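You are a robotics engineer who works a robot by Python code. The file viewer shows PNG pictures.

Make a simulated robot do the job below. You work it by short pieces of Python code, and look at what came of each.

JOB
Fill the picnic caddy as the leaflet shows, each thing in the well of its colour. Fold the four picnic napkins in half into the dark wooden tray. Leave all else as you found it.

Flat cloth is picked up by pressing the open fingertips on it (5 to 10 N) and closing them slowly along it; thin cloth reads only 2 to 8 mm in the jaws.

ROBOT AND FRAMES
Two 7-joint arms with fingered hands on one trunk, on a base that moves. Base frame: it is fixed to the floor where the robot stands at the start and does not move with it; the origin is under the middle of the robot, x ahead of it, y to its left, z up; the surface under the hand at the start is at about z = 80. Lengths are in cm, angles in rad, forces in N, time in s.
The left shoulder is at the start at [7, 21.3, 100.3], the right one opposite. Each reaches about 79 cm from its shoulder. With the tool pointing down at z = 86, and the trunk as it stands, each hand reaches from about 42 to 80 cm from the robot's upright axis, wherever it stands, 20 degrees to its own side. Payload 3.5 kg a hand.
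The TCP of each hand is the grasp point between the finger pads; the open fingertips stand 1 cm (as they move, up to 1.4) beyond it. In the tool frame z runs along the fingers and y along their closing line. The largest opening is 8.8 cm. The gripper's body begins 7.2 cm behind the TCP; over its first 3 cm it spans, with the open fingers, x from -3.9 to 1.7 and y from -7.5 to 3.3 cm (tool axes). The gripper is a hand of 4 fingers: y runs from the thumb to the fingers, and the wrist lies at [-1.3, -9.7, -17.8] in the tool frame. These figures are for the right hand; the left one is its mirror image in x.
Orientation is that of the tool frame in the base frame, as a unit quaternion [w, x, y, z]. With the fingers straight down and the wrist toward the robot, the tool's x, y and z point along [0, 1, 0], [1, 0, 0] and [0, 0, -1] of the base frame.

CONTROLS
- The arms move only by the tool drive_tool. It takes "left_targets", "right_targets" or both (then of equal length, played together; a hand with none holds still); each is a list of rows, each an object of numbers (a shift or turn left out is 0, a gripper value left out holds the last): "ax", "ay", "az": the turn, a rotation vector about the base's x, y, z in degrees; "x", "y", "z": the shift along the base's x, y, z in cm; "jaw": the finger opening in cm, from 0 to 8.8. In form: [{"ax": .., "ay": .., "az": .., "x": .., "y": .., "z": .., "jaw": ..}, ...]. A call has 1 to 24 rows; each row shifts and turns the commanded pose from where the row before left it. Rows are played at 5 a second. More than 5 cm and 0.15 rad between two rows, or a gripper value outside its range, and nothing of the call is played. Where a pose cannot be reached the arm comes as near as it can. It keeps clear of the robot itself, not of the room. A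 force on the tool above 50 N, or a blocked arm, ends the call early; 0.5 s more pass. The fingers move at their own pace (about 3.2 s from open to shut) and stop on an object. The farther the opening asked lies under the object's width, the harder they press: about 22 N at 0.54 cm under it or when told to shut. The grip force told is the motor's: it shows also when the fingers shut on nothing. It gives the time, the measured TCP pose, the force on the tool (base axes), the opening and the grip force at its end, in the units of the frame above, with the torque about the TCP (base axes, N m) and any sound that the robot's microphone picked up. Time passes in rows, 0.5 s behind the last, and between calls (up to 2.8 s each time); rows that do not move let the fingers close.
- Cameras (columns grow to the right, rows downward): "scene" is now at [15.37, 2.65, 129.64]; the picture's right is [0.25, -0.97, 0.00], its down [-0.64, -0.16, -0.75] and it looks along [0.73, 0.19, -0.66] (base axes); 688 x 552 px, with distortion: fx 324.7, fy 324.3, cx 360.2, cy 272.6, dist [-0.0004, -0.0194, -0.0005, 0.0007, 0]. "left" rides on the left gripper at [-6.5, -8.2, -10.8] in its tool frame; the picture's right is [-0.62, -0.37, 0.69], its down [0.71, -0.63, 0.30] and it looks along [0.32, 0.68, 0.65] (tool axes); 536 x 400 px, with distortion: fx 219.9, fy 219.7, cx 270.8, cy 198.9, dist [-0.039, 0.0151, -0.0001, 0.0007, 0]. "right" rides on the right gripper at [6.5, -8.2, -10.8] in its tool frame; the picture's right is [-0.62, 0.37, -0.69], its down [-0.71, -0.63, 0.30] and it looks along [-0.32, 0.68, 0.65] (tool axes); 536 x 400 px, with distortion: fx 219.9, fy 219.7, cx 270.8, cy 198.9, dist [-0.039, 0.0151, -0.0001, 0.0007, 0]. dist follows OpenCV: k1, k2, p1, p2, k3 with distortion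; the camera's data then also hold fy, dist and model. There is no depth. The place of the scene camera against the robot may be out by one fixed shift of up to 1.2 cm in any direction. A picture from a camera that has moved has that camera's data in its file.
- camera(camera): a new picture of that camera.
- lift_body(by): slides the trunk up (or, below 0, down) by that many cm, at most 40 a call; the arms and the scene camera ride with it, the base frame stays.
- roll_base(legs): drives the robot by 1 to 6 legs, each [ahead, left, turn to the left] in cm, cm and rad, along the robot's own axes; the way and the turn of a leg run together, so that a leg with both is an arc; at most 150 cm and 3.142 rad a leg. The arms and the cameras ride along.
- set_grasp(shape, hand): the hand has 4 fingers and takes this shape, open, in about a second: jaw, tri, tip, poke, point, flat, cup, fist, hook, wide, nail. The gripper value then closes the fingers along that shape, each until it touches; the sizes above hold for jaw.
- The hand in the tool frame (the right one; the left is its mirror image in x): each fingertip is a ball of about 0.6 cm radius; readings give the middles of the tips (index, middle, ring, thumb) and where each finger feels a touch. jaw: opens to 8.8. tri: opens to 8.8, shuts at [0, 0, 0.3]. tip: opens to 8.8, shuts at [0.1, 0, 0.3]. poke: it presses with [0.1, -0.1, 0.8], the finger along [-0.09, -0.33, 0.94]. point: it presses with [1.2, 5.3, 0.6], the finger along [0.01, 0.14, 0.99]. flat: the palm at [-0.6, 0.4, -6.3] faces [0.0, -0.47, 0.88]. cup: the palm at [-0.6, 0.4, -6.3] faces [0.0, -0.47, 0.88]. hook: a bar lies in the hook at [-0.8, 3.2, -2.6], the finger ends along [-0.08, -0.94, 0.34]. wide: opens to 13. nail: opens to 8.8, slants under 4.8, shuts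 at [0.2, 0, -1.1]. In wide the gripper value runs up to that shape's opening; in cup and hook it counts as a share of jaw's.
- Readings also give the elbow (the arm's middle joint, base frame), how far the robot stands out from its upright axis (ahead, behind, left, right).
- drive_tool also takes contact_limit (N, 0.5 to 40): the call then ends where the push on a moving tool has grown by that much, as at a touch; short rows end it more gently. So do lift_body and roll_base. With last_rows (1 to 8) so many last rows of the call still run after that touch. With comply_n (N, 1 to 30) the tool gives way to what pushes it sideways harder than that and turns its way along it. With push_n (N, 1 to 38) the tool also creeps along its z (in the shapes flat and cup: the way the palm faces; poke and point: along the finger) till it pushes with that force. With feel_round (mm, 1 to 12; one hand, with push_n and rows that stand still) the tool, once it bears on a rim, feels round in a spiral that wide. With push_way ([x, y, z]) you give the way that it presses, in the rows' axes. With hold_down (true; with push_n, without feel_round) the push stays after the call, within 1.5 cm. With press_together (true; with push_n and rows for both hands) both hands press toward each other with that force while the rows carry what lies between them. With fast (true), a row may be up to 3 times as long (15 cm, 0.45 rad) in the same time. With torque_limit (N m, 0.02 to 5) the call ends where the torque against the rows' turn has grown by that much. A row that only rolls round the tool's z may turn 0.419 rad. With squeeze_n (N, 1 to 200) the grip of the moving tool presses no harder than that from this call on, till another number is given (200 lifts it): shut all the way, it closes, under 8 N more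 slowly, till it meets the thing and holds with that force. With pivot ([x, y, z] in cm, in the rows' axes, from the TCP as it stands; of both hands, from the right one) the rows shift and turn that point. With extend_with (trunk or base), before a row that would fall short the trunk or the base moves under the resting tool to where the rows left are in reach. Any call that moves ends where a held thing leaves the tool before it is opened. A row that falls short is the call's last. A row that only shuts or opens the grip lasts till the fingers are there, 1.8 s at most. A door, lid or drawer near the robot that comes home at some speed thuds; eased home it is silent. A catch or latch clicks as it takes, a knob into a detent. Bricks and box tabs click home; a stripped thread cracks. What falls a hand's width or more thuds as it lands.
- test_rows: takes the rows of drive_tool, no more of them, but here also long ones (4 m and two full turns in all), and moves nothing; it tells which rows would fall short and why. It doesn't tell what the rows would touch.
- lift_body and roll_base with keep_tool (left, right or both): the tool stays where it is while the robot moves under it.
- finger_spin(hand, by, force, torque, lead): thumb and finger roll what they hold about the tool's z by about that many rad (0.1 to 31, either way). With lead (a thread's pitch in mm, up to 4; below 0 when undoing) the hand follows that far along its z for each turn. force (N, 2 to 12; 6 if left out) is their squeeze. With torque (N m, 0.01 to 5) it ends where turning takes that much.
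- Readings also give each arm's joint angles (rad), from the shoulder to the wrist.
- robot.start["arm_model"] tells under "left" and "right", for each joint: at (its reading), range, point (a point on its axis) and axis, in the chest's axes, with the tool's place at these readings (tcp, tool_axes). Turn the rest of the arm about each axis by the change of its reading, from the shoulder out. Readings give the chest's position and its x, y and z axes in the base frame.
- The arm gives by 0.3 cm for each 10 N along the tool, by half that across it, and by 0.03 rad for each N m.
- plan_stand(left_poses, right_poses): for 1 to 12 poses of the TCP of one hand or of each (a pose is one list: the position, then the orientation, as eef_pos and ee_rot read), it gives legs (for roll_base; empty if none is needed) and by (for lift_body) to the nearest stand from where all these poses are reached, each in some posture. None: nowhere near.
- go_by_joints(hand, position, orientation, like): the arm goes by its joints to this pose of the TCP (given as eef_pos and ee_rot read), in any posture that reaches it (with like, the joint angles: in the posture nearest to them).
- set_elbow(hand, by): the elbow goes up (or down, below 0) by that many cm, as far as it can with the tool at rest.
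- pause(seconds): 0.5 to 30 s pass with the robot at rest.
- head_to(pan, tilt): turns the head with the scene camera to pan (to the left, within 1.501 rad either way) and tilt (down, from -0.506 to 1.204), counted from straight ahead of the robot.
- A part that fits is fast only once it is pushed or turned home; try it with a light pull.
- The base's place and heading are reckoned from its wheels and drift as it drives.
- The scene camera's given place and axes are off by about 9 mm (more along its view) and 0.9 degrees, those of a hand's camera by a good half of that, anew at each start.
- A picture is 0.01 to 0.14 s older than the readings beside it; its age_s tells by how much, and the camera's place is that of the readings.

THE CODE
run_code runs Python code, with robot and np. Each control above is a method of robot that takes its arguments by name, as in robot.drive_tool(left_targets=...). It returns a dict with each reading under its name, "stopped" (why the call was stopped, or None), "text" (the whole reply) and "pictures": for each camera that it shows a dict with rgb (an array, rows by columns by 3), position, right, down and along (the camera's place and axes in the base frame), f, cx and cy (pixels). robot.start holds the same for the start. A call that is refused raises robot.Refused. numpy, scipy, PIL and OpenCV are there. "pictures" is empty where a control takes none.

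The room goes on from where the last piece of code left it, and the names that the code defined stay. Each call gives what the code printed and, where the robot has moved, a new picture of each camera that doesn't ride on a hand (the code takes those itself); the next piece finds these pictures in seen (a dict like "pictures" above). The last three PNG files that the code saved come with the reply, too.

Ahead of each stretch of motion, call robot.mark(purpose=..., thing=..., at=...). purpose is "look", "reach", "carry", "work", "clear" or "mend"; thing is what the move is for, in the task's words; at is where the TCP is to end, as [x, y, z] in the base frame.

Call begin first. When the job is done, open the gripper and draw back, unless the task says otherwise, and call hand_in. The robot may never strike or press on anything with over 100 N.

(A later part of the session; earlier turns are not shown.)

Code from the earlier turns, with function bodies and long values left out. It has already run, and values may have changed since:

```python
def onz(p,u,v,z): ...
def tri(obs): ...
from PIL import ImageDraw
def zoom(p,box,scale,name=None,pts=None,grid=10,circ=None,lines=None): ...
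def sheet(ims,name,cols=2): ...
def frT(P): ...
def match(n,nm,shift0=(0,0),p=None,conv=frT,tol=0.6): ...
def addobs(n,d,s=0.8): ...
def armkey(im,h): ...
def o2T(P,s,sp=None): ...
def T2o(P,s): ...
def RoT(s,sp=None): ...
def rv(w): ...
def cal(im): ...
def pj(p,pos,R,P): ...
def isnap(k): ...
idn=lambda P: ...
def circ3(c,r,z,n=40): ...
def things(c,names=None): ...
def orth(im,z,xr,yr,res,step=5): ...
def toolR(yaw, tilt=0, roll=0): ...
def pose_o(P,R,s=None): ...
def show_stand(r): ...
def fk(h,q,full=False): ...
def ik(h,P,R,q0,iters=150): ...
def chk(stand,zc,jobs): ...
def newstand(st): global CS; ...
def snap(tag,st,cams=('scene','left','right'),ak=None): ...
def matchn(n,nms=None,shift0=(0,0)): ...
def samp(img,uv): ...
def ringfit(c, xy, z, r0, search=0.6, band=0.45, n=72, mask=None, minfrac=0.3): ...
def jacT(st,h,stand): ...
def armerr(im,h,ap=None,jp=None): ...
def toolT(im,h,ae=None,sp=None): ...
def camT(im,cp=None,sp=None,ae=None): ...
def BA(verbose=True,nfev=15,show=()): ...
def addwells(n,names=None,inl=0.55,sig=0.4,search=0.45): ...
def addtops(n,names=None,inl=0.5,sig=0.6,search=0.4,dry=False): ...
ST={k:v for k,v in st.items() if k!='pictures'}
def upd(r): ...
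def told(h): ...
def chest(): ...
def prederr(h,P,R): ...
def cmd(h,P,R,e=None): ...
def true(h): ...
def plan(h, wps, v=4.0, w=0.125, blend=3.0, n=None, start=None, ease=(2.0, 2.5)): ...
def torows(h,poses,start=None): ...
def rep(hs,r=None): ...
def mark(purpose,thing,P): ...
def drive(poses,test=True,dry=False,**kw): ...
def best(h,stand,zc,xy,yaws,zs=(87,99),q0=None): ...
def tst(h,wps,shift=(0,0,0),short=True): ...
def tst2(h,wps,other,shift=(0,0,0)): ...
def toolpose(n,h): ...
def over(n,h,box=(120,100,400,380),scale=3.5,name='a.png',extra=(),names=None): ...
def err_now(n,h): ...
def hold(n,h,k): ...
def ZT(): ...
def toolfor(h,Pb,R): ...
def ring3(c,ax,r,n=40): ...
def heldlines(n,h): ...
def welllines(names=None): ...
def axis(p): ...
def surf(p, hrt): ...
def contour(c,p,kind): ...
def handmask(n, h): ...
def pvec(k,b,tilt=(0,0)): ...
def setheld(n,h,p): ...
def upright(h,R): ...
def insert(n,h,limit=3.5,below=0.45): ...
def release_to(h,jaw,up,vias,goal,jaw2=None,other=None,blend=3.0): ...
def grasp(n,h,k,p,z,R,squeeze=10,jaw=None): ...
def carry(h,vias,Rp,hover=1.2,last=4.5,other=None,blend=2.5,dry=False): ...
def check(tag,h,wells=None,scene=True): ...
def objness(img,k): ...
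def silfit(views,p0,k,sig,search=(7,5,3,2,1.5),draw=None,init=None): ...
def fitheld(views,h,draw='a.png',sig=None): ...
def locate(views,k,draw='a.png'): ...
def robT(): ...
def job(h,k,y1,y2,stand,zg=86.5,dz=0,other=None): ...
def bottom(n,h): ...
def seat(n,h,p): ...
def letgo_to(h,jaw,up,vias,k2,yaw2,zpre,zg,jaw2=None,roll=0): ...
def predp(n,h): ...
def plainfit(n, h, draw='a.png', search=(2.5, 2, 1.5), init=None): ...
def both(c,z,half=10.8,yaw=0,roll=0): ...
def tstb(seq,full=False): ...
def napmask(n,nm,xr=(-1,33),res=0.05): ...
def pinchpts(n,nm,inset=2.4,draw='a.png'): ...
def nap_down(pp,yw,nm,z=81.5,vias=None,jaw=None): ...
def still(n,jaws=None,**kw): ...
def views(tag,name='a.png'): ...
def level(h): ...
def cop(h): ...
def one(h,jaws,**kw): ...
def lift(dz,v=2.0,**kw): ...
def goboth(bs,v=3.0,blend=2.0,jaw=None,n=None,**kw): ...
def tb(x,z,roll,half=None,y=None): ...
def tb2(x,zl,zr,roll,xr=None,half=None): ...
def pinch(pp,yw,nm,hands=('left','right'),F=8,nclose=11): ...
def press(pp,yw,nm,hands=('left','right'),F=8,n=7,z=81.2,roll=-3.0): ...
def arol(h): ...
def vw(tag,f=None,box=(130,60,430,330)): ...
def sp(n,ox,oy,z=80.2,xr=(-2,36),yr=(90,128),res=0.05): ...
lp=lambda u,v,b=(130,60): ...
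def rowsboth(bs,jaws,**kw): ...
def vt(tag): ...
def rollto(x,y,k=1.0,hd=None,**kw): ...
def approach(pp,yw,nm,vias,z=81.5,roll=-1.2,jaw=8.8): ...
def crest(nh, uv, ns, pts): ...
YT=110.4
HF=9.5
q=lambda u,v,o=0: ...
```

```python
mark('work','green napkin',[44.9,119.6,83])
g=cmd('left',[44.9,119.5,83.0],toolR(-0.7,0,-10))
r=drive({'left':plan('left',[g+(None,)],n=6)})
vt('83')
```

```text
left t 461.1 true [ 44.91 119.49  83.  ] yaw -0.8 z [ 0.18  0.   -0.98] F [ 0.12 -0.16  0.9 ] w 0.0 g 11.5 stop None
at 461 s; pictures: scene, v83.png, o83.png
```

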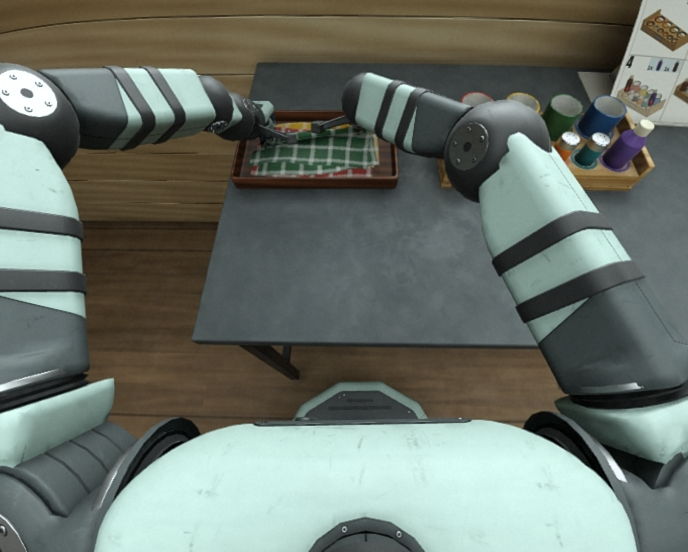

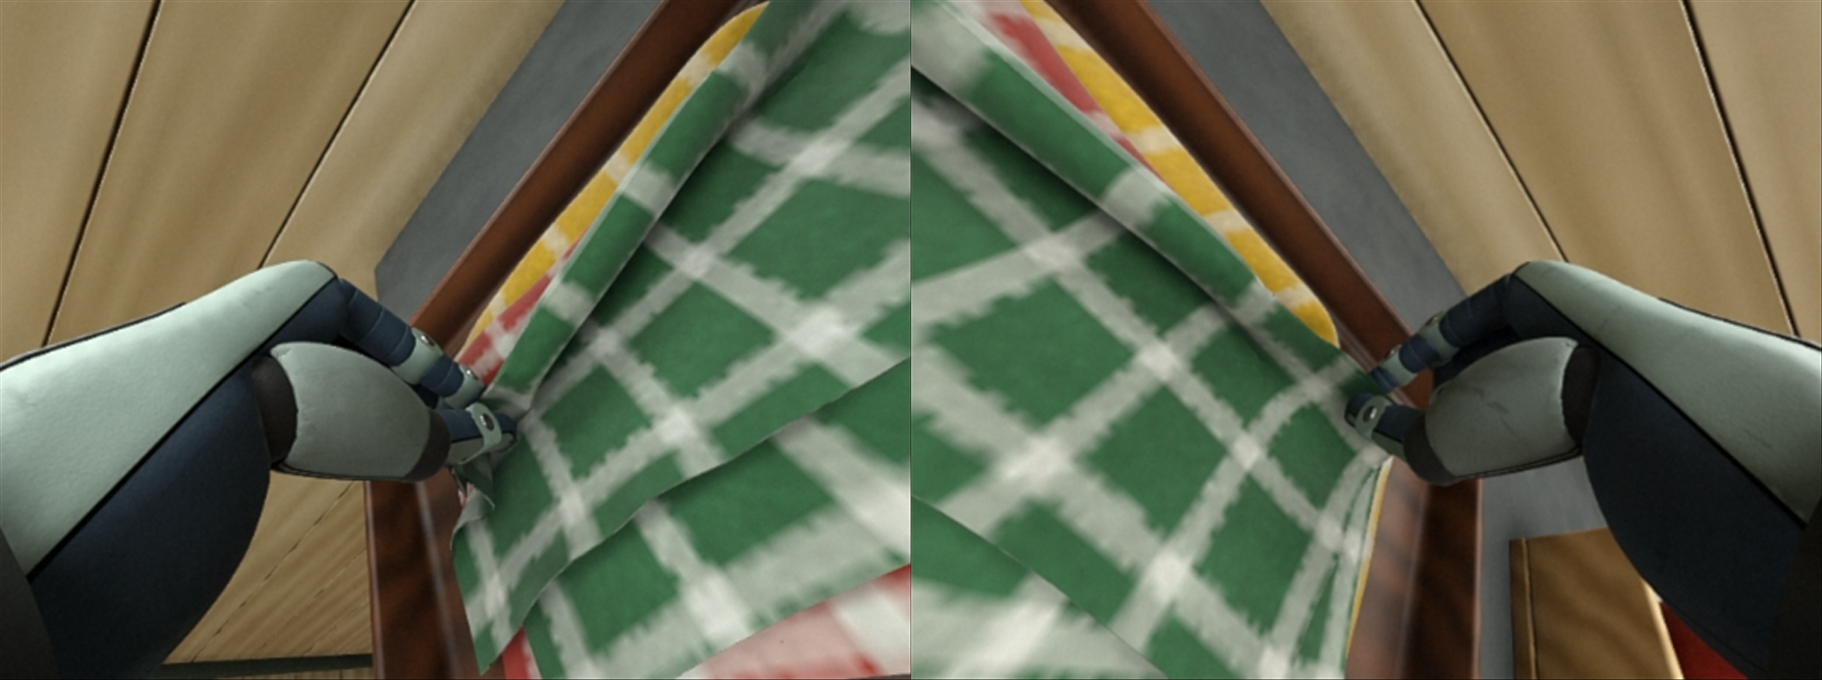

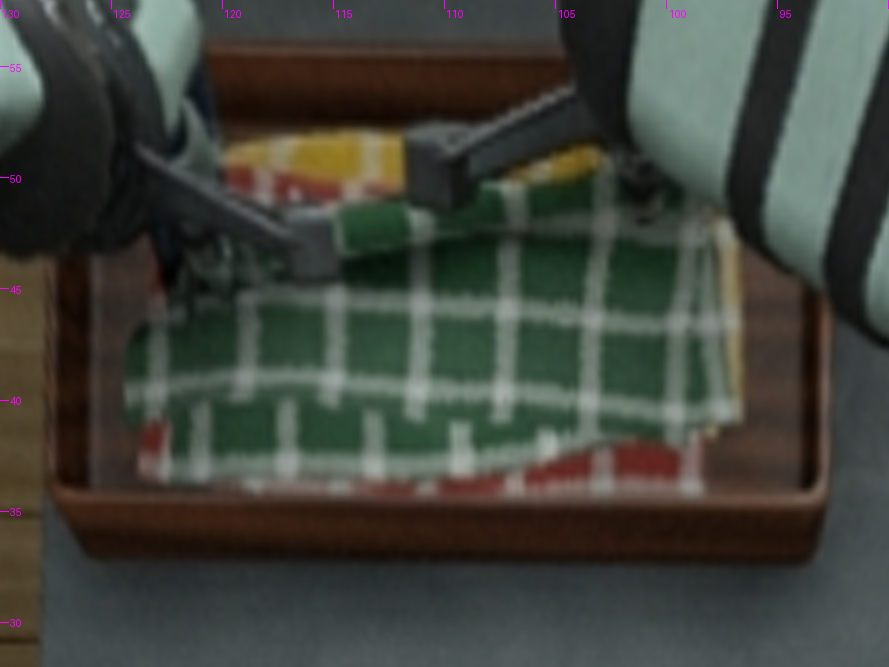

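```python
mark('clear','green napkin',[40,YT+HF,99])
seq=[(45.4,47.2,82.95,83.2,None),(46.1,47.3,82.9,83.05,None),(46.6,47.4,82.85,82.9,None),(46.7,47.4,82.85,82.85,2.6),(46.7,47.4,82.85,82.85,2.6)]
d={'left':[cmd('left',[a,119.6,zl],toolR(-0.7,0,-10))+(j,) for a,b,zl,zr,j in seq],'right':[cmd('right',[b,101.0,zr],toolR(-0.7,0,-10))+(j,) for a,b,zl,zr,j in seq]}
r=drive(d)
r=goboth([tb2(47.2,84.3,84.3,-10,xr=47.8),tb2(47.9,87,87,-10,xr=48.3),tb(44,94,-6),tb(36,100,0)],v=3.0,blend=1.5,jaw=None)
vt('84');sheet([orth('L84',81.3,(31,55),(94,128),0.04,2),orth('R84',81.3,(31,55),(94,128),0.04,2)],'o84b.png')
```

```text
left t 462.8 true [ 46.69 119.6   82.82] yaw -0.8 z [ 0.17  0.   -0.98] F [ 0.17 -0.38 -0.4 ] w 2.56 g 0.0 stop None
right t 462.8 true [ 47.4  100.98  82.88] yaw -0.7 z [ 0.17 -0.01 -0.99] F [ 0.32 -0.25 -0.3 ] w 2.59 g 0.1 stop None
left t 465.8 true [ 36.08 119.87 100.06] yaw -0.5 z [-0. -0. -1.] F [ 0.45 -0.41  0.1 ] w 2.56 g 0.1 stop None
right t 465.8 true [ 35.82 100.92  99.98] yaw -0.7 z [ 0.01  0.01 -1.  ] F [ 0.39 -0.33  0.  ] w 2.59 g 0.1 stop None
at 466 s; pictures: scene, v84.png, o84.png, o84b.png
```

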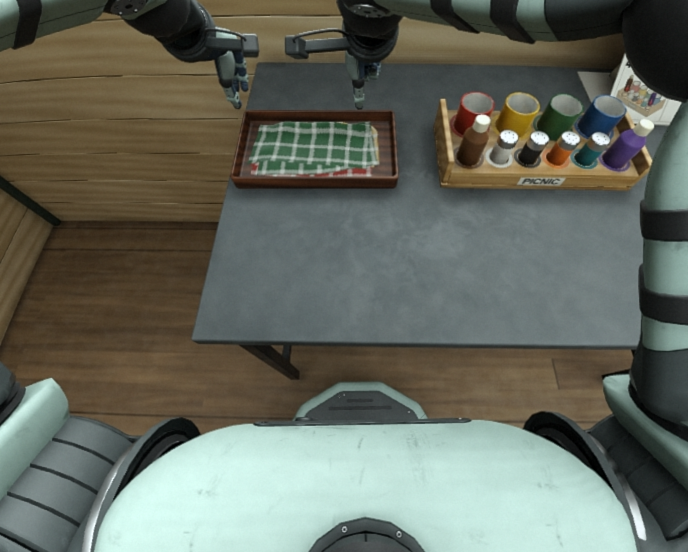

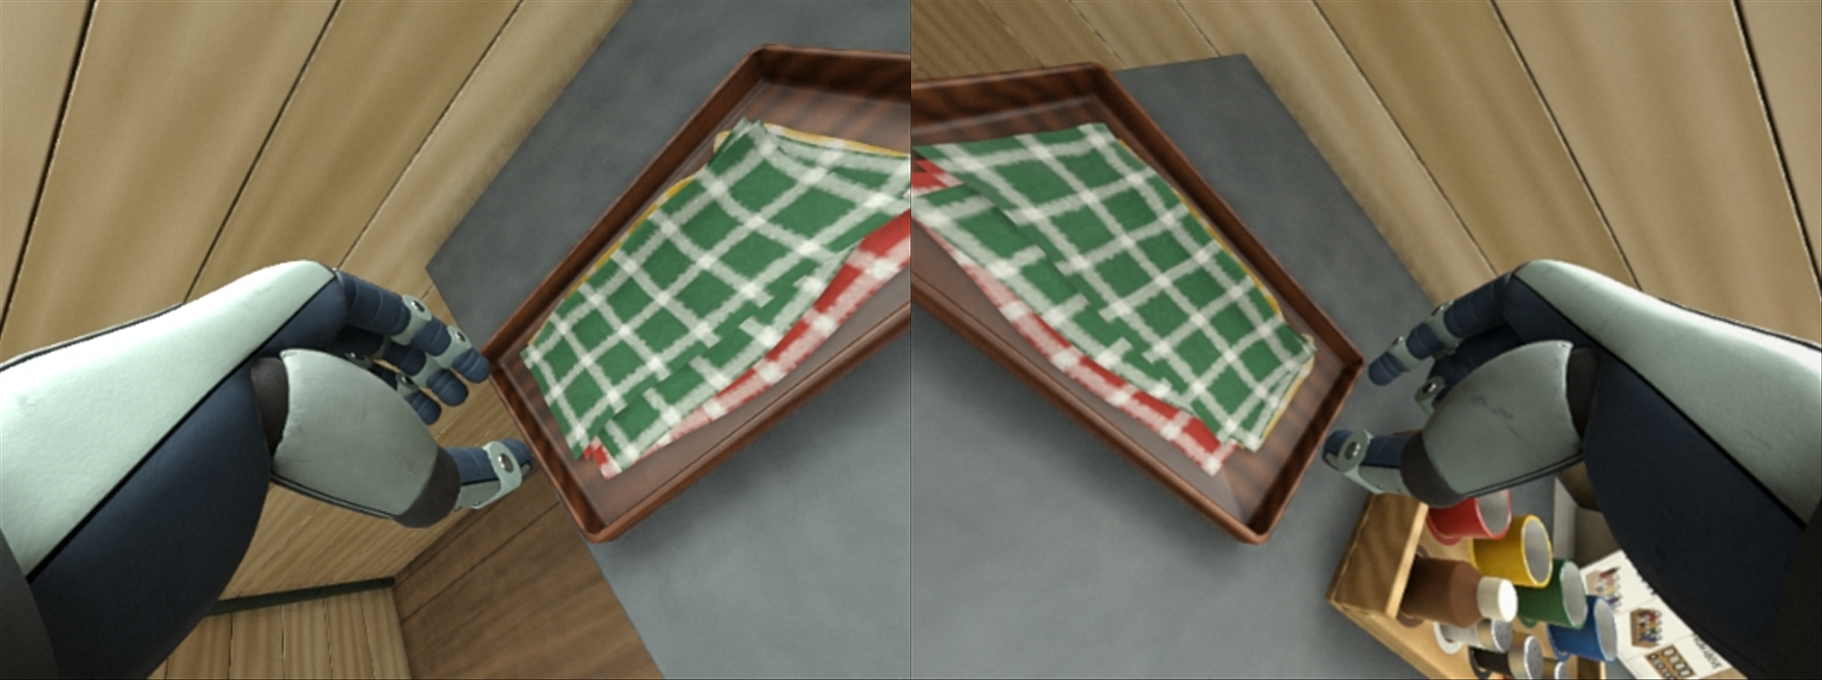

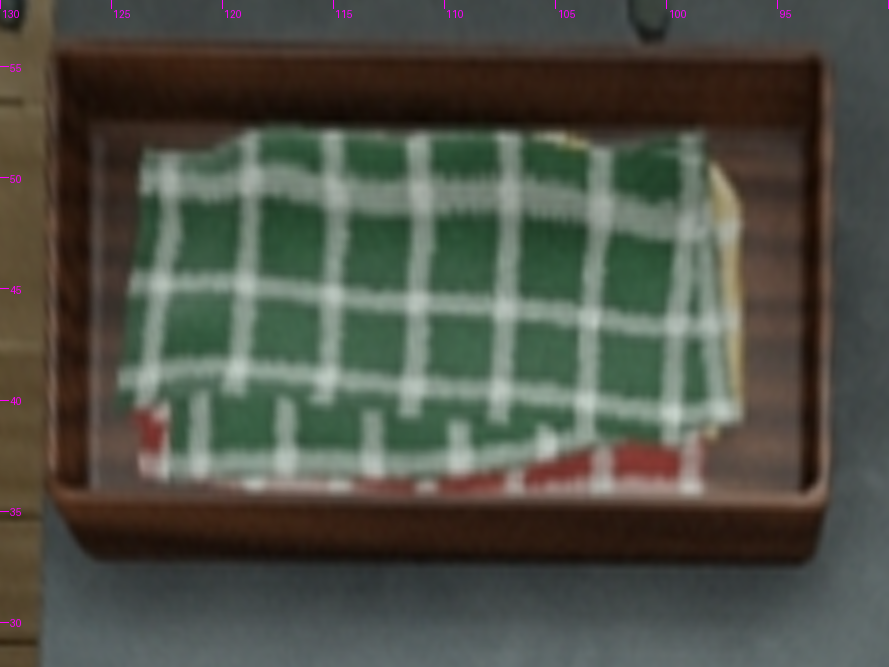

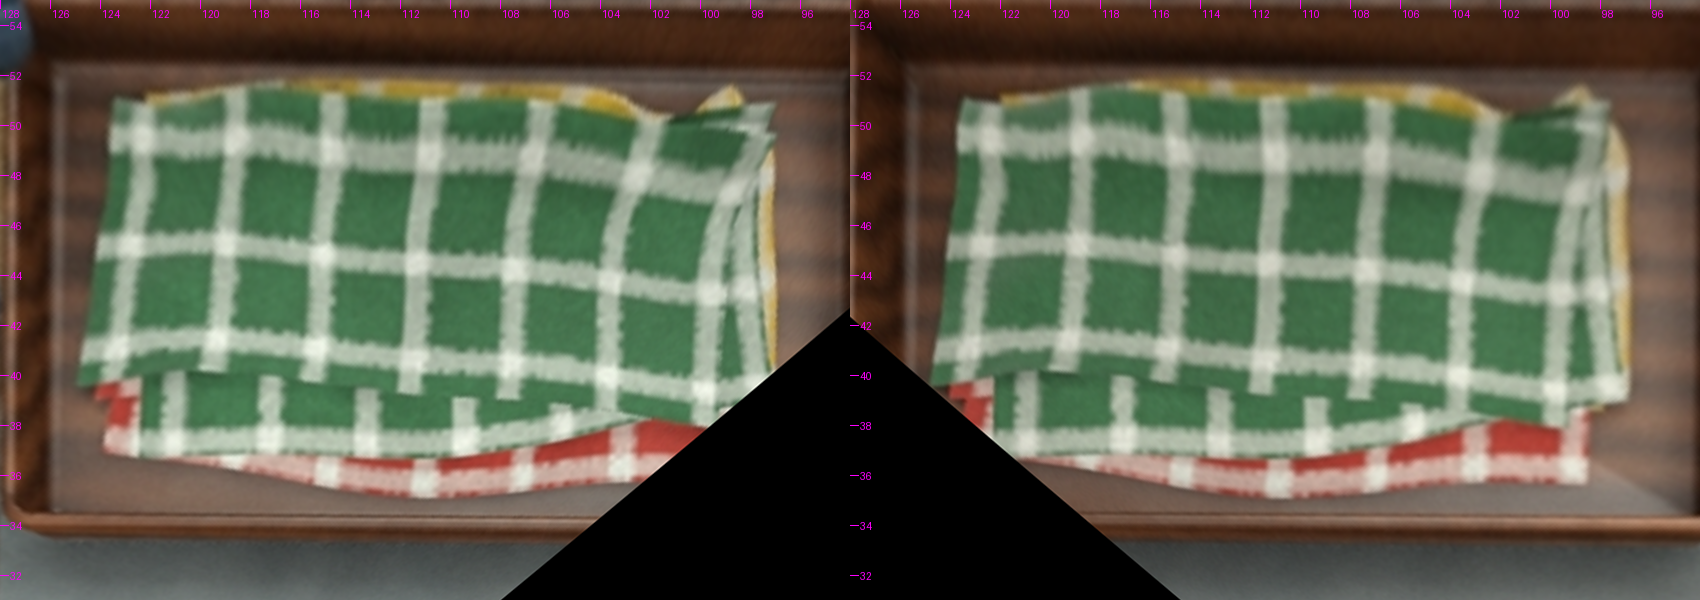

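```python
print([np.round(onz(cal('S61'),u,v,0.0),1) for u,v in[(481,381),(500,372),(570,355)]])
mark('reach','blue napkin',[36,40,100])
r=rollto(-24.9,21.0,1.0)
r=upd(robot.set_grasp(shape='tip',hand='left'));print(ST['left_fingertips'])
snap('85',ST)
matchn('S85',['blue']);addwells('S85');BA(False);print(robT())
orth('S85',80.1,(-3,33),(0,38),0.04,2).save('o85.png')
```

```text
[array([3.2, 2.8, 0. ]), array([ 6.5, -5.4,  0. ]), array([ 12.8, -35.4,   0. ])]
[-1.4120387213388579, -80.0101741381604, 0.0]
None (array([-25.05,  21.79,   0.  ]), np.float64(0.02051080600099239))
[[-0.04, 4.92, 0.21], [0.8, -0.23, -3.66], [2.11, -0.61, -4.3], [-0.05, -4.87, 0.13]]
S85 blue 49 49 [ 0.55 -0.3 ]
S85 [('black', [-0.51, 0.34], np.float64(0.65)), ('teal', [-0.44, 0.31], np.float64(0.6))]
BA chi2 179/3560 table 80.01 plate 84.57 {}
(array([-24.74,  21.66,   0.  ]), np.float64(0.016831361648190383))
at 471 s; pictures: scene, o85.png
```

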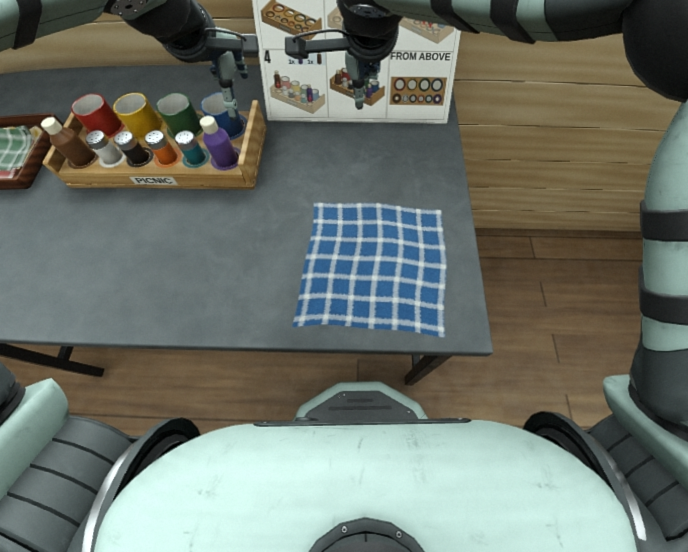

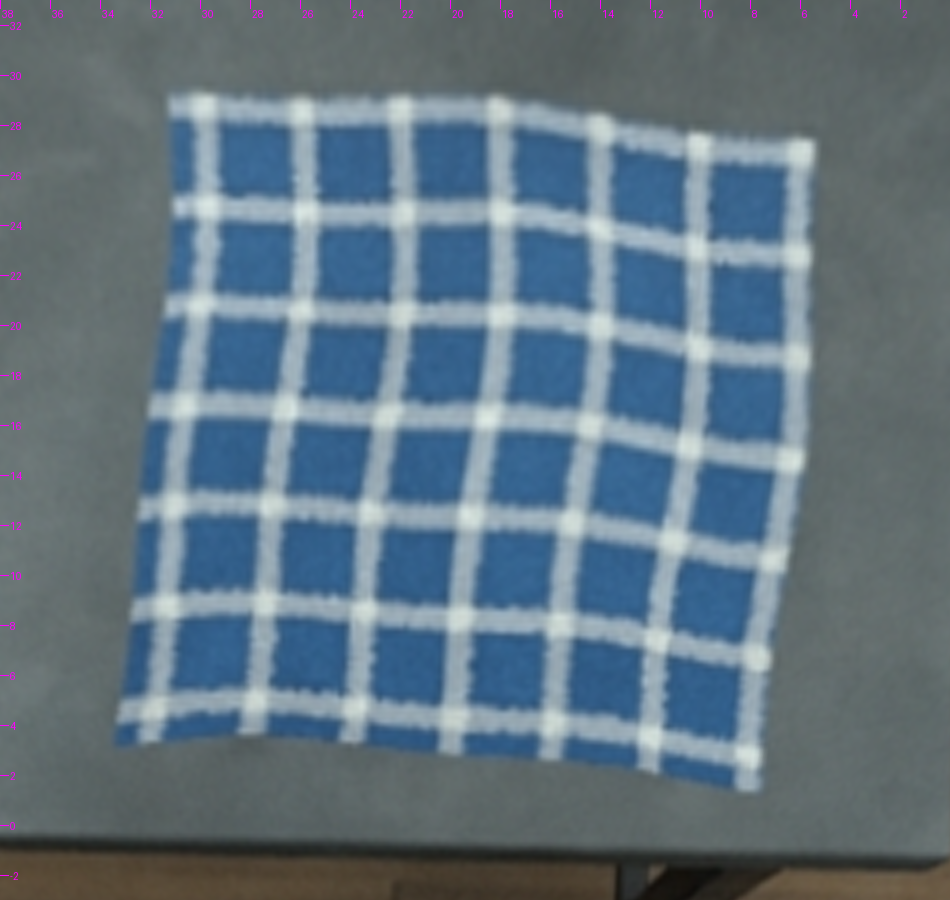

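```python
pp={'left':np.array([16.35,29.0]),'right':np.array([14.6,8.95])};yw=-5
mark('reach','blue napkin',np.r_[pp['left'],81]);Rn=toolR(yw,0,-0.4);W={}
for h in pp:
    y0=true(h)[0][1]
    W[h]=[cmd(h,[27,y0*0.55+pp[h][1]*0.45,97.5],toolR(-3))+(6.3,),cmd(h,[pp[h][0]+2,pp[h][1],90],Rn)+(6.3,),cmd(h,np.r_[pp[h],85.5],Rn)+(6.3,),cmd(h,np.r_[pp[h],82.3],Rn)+(6.3,)]
n=max(len(plan(h,W[h],v=3.0,ease=(2,4))) for h in pp)
r=drive({h:plan(h,W[h],n=n,ease=(2,4)) for h in pp});print([ST[h+'_fingertips'] for h in pp])
snap('86',ST)
def tipsT(h):
    P,R_=true(h);T=np.array(ST[h+'_fingertips']);return P+T[[0,3]]@R_.T
ims=[]
for h,n_,yr in(('left','L86',(18,36)),('right','R86',(2,20))):
    xr=(6,31);o=orth(n_,80.1,xr,yr,0.03,2);dd=ImageDraw.Draw(o)
    for p in tipsT(h): u,v=(yr[1]-p[1])/0.03,(xr[1]-p[0])/0.03;dd.ellipse([u-6,v-6,u+6,v+6],fill=(255,0,0));print(p)
    ims.append(o)
sheet(ims,'o86.png')
```

```text
left t 475.4 true [16.3  29.08 82.27] yaw -4.8 z [ 0.01  0.   -1.  ] F [0.4  0.31 0.  ] w 6.41 g 0.0 stop None
right t 475.4 true [14.66  9.03 82.31] yaw -4.9 z [ 0.01 -0.   -1.  ] F [ 0.24 -0.32 -0.4 ] w 6.37 g 0.1 stop None
[[[-0.06, 3.84, 0.32], [0.79, -0.35, -3.98], [2.08, -0.59, -4.62], [-0.06, -3.77, 0.33]], [[-0.02, 3.74, 0.33], [-0.66, -0.28, -3.93], [-2.19, -0.61, -4.56], [0.0, -3.84, 0.33]]]
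[20.12 28.69 81.98]
[12.54 29.33 81.91]
[18.38  8.69 82.  ]
[10.83  9.36 81.95]
at 475 s; pictures: scene, o86.png
```

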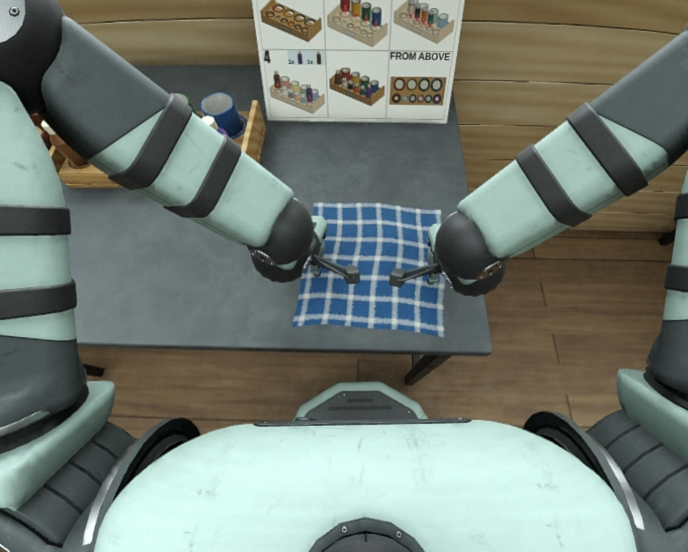

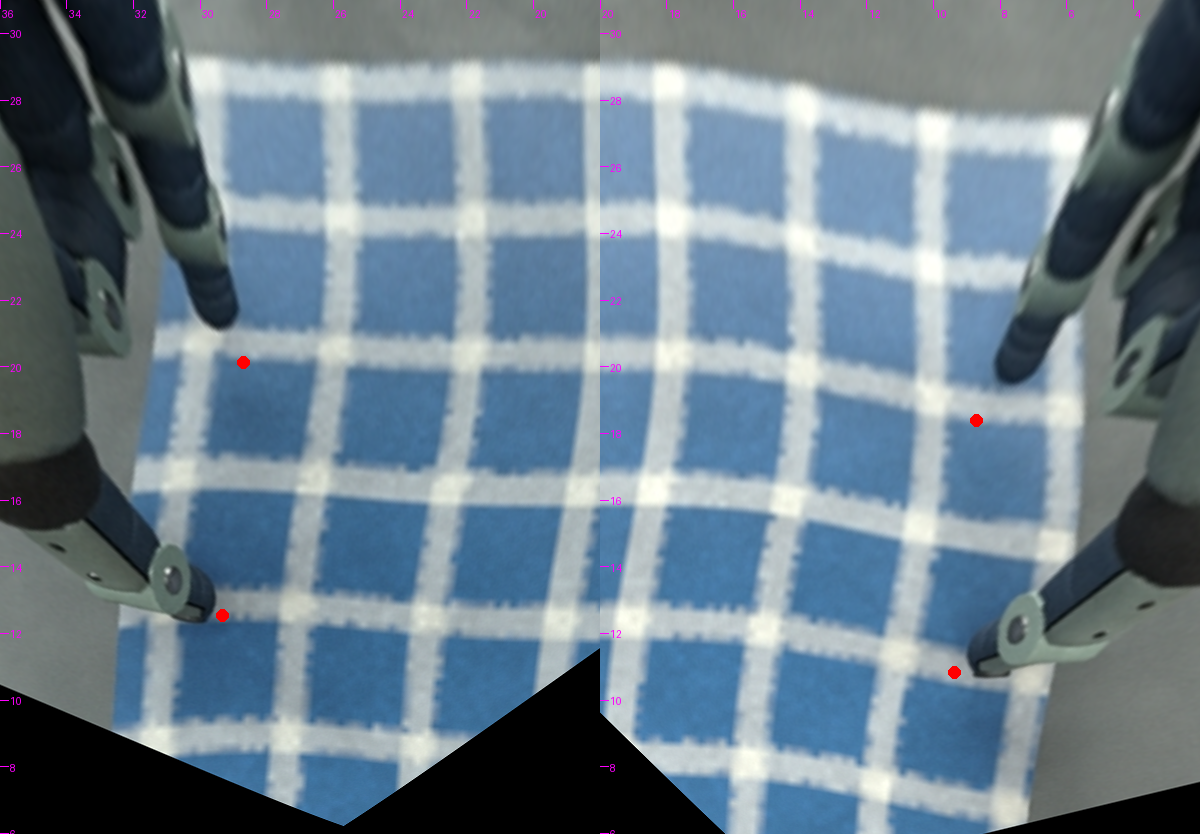

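```python
ro={'left':-0.3,'right':-0.4}
r=press(pp,yw,'blue',F=7,n=8,z=81.4,roll=ro)
c={h:cop(h)[1]+0.5 for h in pp};print(c,[arol(h) for h in pp])
if max(abs(v) for v in c.values())>2.6:
    ro={h:ro[h]-0.16*np.clip(c[h],-3.5,3.5) for h in pp};print(ro)
    r=press(pp,yw,'blue',F=7,n=2,z=None,roll=ro);print([arol(h) for h in pp])
r=still(0,[0,0,0],squeeze_n=7.5);print([cop(h) for h in pp])
vw('87',box=(150,100,420,400));orth('S87',80.2,(-2,36),(0,38),0.05).save('o87.png')
```

```text
left t 477.2 true [16.46 28.98 80.94] yaw -5.0 z [ 0. -0. -1.] F [ 1.39 -0.32  6.  ] w 6.34 g 0.0 stop None
right t 477.2 true [14.6   8.95 80.91] yaw -4.9 z [ 0.01  0.   -1.  ] F [ 0.59 -0.43  6.  ] w 6.05 g 0.0 stop None
left [[-0.02, 3.67, 0.29], [0.79, -0.35, -3.98], [2.08, -0.59, -4.62], [0.0, -3.84, 0.14]] (-6.0, -2.0) None
right [[-0.02, 3.74, 0.33], [-0.66, -0.28, -3.93], [-2.19, -0.61, -4.56], [0.0, -3.82, 0.2]] (-6.0, -1.77) None
{'left': -1.5, 'right': -1.27} [-0.18, -0.43]
left t 481.2 true [16.6  28.94 80.99] yaw -5.0 z [ 0.01 -0.   -1.  ] F [ 0.03 -0.36  0.4 ] w 1.8 g 7.6 stop stopped in row 3 (right hand): the held thing left the tool; the commanded pose is now the measured one
right t 481.2 true [14.81  8.94 81.06] yaw -4.9 z [ 0.01 -0.   -1.  ] F [ 1.39 -0.32  1.5 ] w 2.3 g 0.1 stop stopped in row 3 (right hand): the held thing left the tool; the commanded pose is now the measured one
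['left_fingertips: [[-0.06, 0.81, 0.17], [0.69, -0.18, -4.9], [2.08, -0.37, -5.43], [-0.17, -0.83, 0.03]]', 'right_fingertips: [[0.13, 0.59, 0.43], [-0.66, -0.28, -3.93], [-2.15, -0.68, -4.69], [0.02, -3.39, 0.17]]']
[(-0.4, 7.08), (-1.5, -2.83)]
at 482 s; pictures: scene, v87.png, o87.png
```

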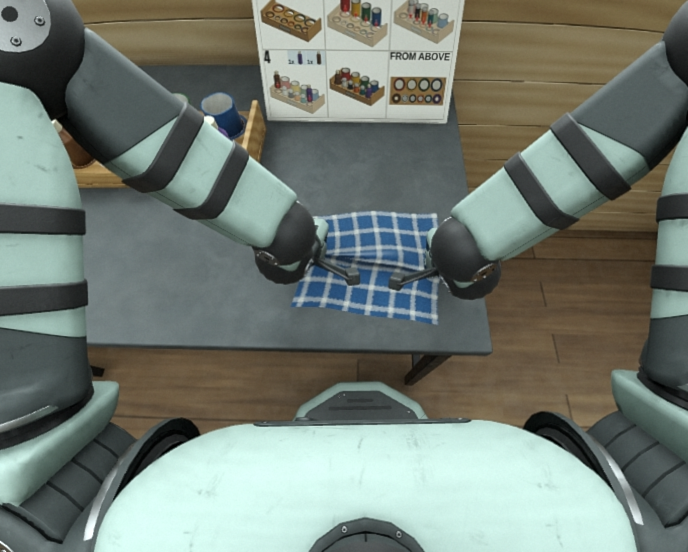

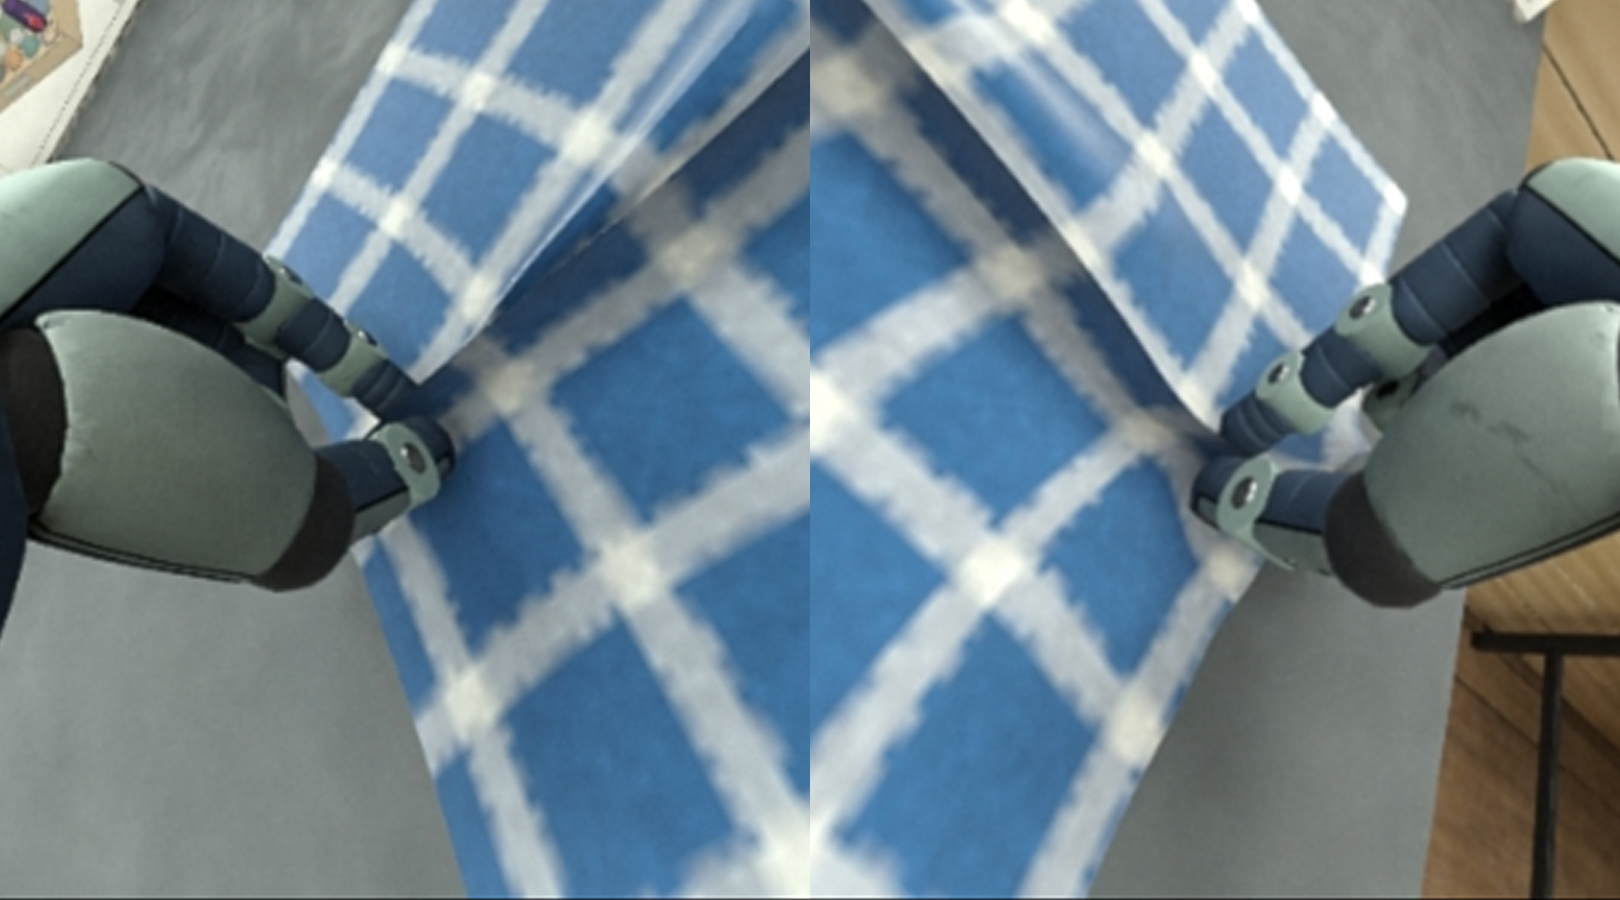

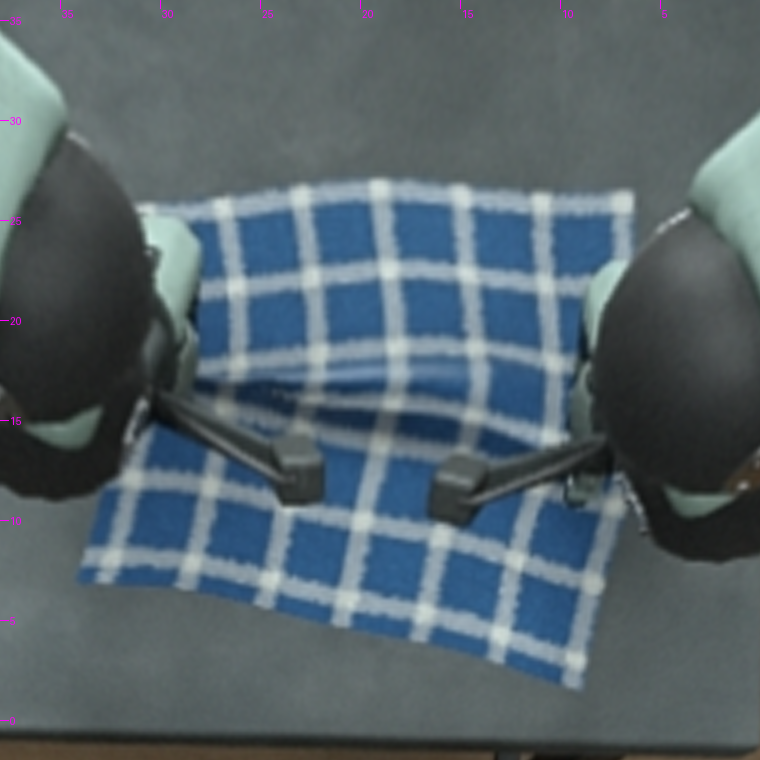

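```python
snap('88',ST);sheet([zoom(cal('L88'),(225,170,345,290),7,grid=0),zoom(cal('R88'),(200,180,320,300),7,grid=0)],'v88.png')
sheet([orth('L88',80.2,(4,29),(18,36),0.03,2),orth('R88',80.2,(4,29),(2,20),0.03,2)],'o88.png')
```

```text
at 482 s; pictures: v88.png, o88.png
```

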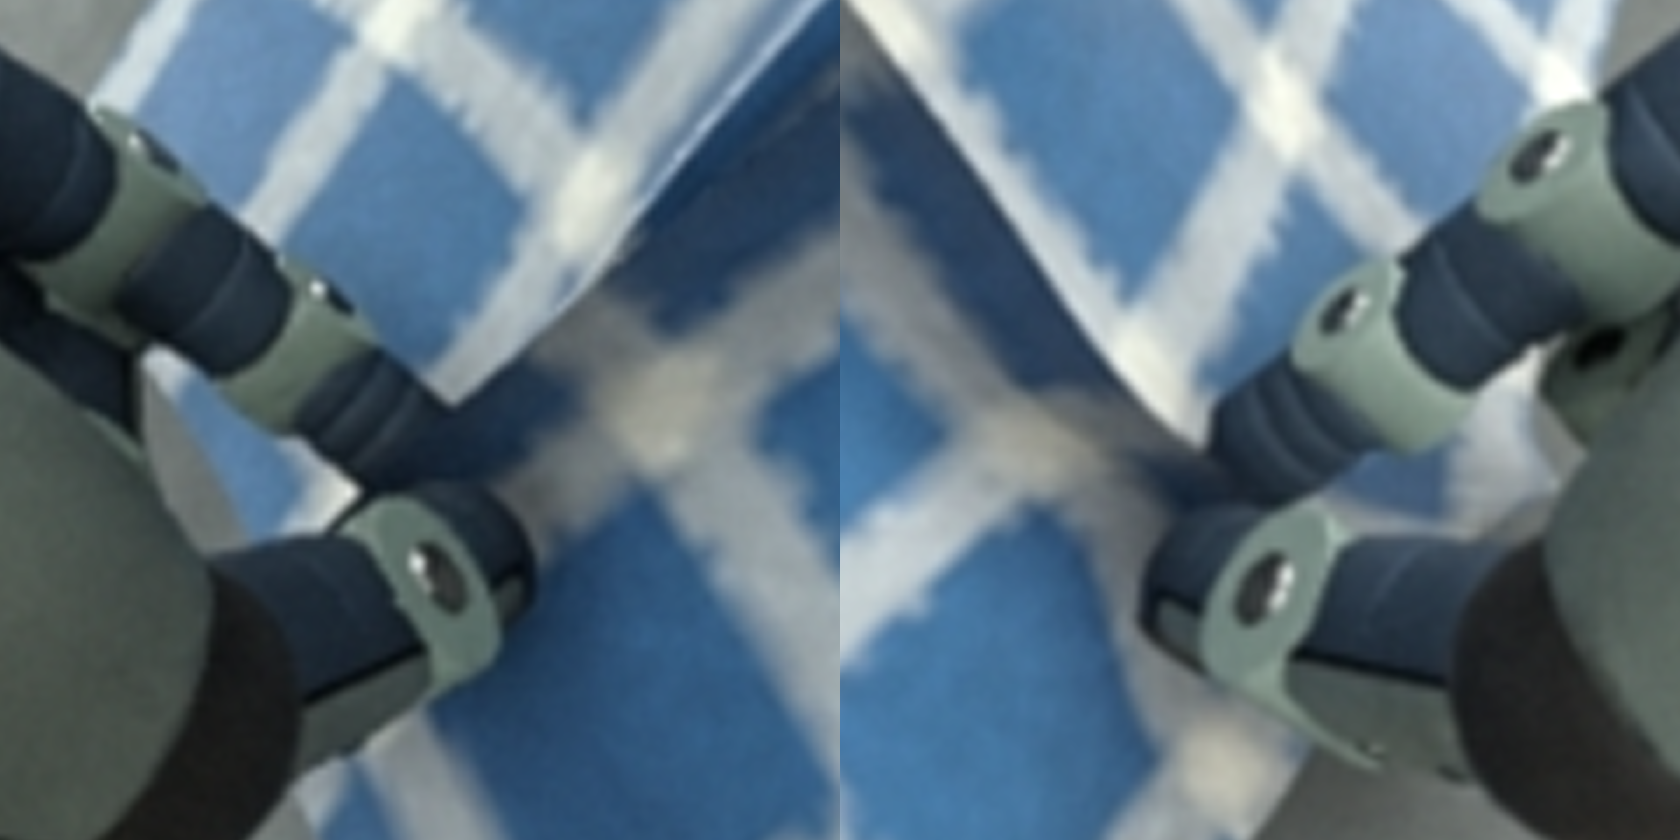

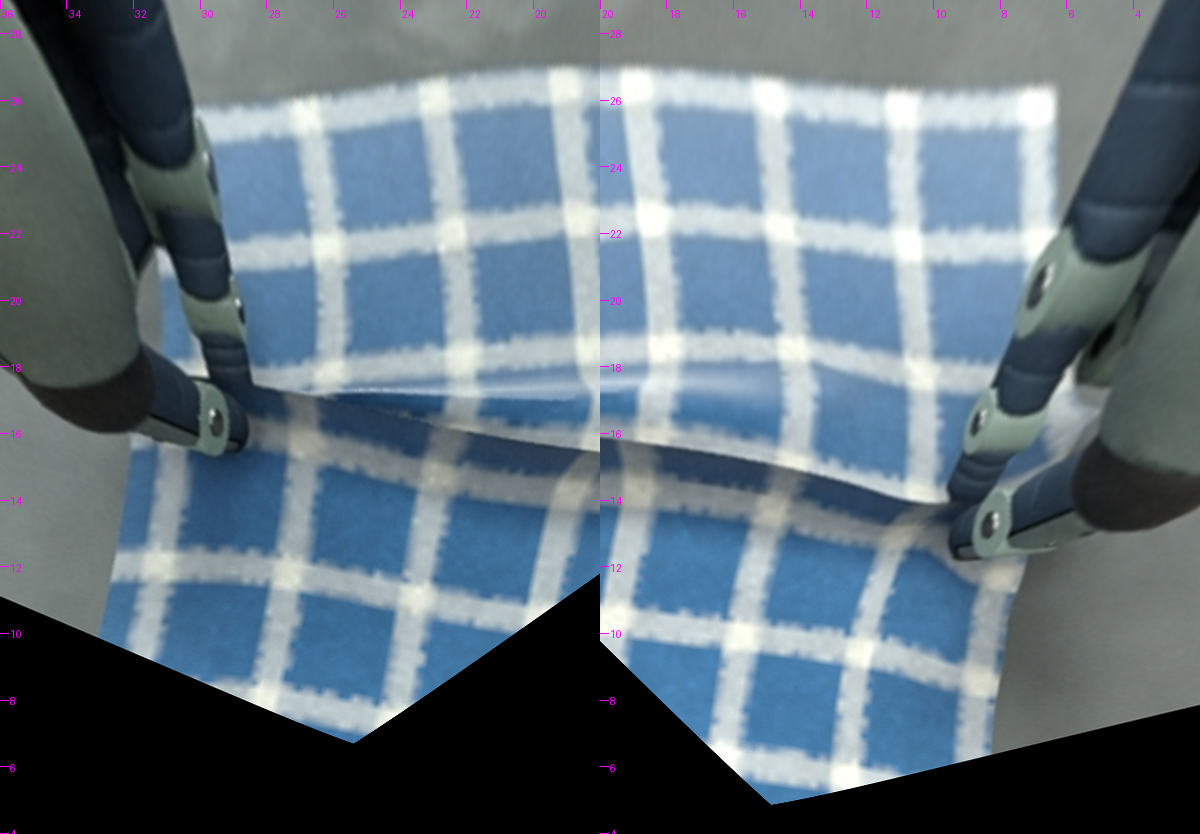

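```python
mark('carry','blue napkin',[16.6,29,84])
d={}
for h in pp:
    P,R_=told(h);d[h]=[(P,R_,0.0)]*3+plan(h,[(P+[0,0,3.0],None,None)],n=6)
r=drive(d,squeeze_n=12);print([ST[h+'_fingertips'] for h in pp])
vw('89',box=(150,100,420,400));orth('S89',80.2,(-2,36),(0,38),0.05).save('o89.png')
```

```text
left t 484.7 true [16.62 28.97 83.96] yaw -5.1 z [ 0.01 -0.   -1.  ] F [ 0.45 -0.41  0.1 ] w 0.76 g 12.4 stop None
right t 484.7 true [14.67  8.96 83.97] yaw -4.9 z [ 0. -0. -1.] F [ 0.32  0.24 -0.5 ] w 0.11 g 11.8 stop None
[[[-0.07, 0.6, 0.2], [0.69, -0.18, -4.9], [2.08, -0.37, -5.43], [-0.07, -0.66, 0.1]], [[0.34, -0.71, 0.0], [-0.67, -0.2, -4.9], [-2.15, -0.46, -5.48], [-0.01, -1.85, 0.22]]]
at 485 s; pictures: scene, v89.png, o89.png
```

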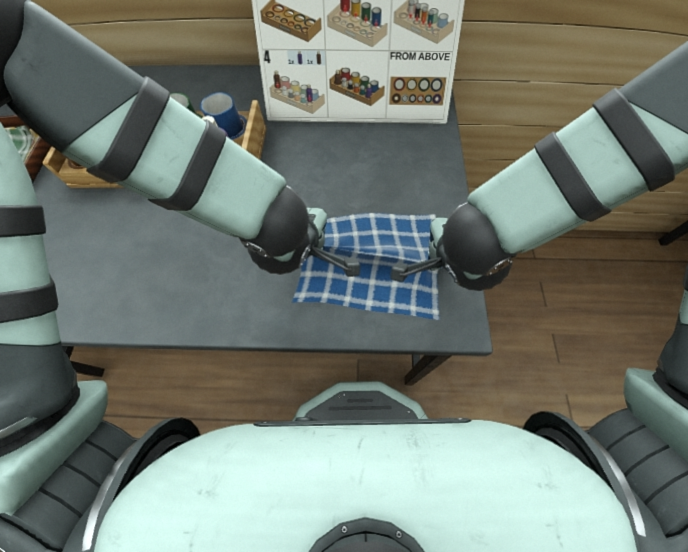

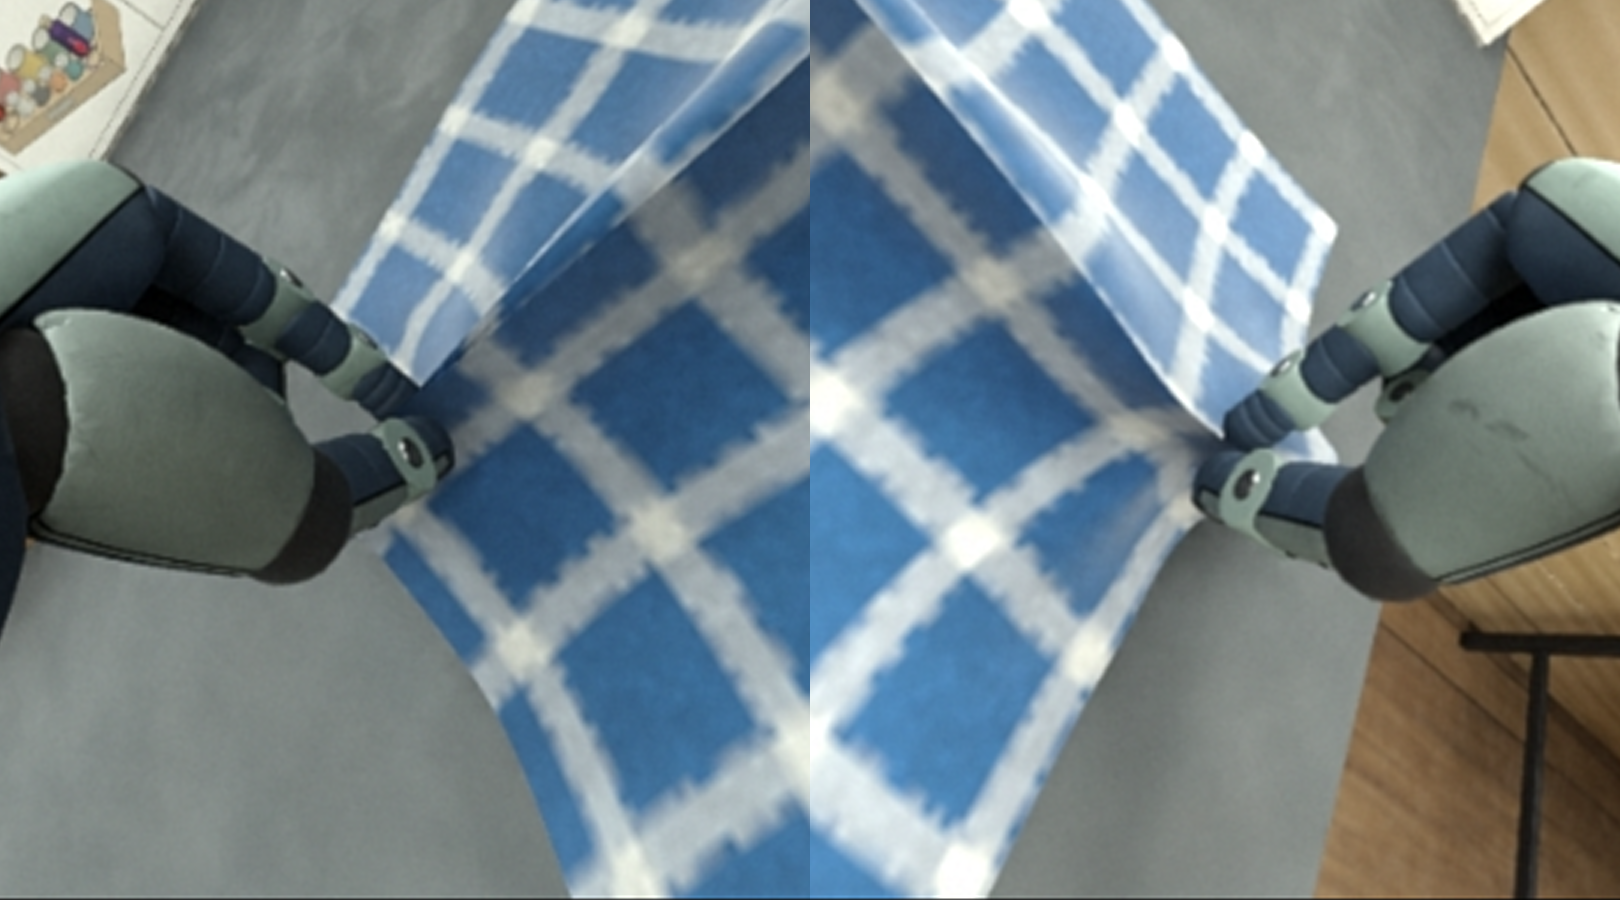

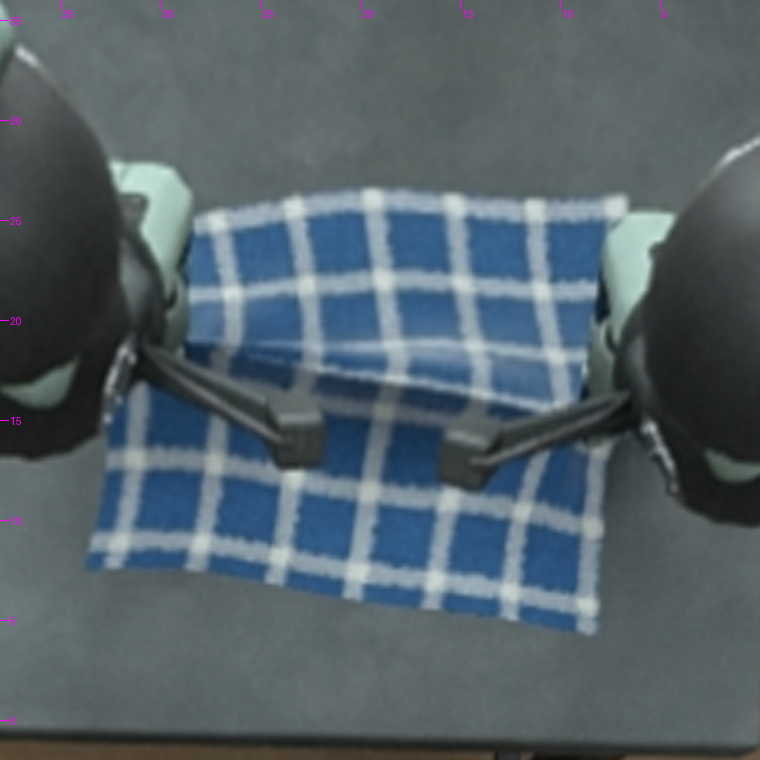

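```python
mark('carry','blue napkin',[21,39,96])
def bb(c,z,half,yaw,dxr=0,dzr=0):
    b=both(c,z,half,yaw);P,R_=b['right'];b['right']=(P+[dxr,0,dzr],R_);return b
r=goboth([bb((16.2,19.8),90,9.9,-4,0.2),bb((18,23),95,9.85,-2,0.8),bb((21,29),96.5,9.85,0,1.3)],v=2.5,blend=2.5)
snap('90',ST);sheet([zoom(cal(n+'90'),(0,0,536,400),1.7,grid=0) for n in('L','R')],'v90.png');zoom(cal('S90'),(200,120,400,300),4,'s90.png',grid=0)
```

```text
left t 488.1 true [21.02 38.76 96.41] yaw -0.0 z [ 0. -0. -1.] F [-0.02 -0.14 -0.3 ] w 0.76 g 12.2 stop None
right t 488.1 true [22.36 19.14 96.42] yaw -0.0 z [ 0.  0. -1.] F [ 0.39 -0.33 -0.3 ] w 0.11 g 12.4 stop None
at 488 s; pictures: scene, v90.png, s90.png
```

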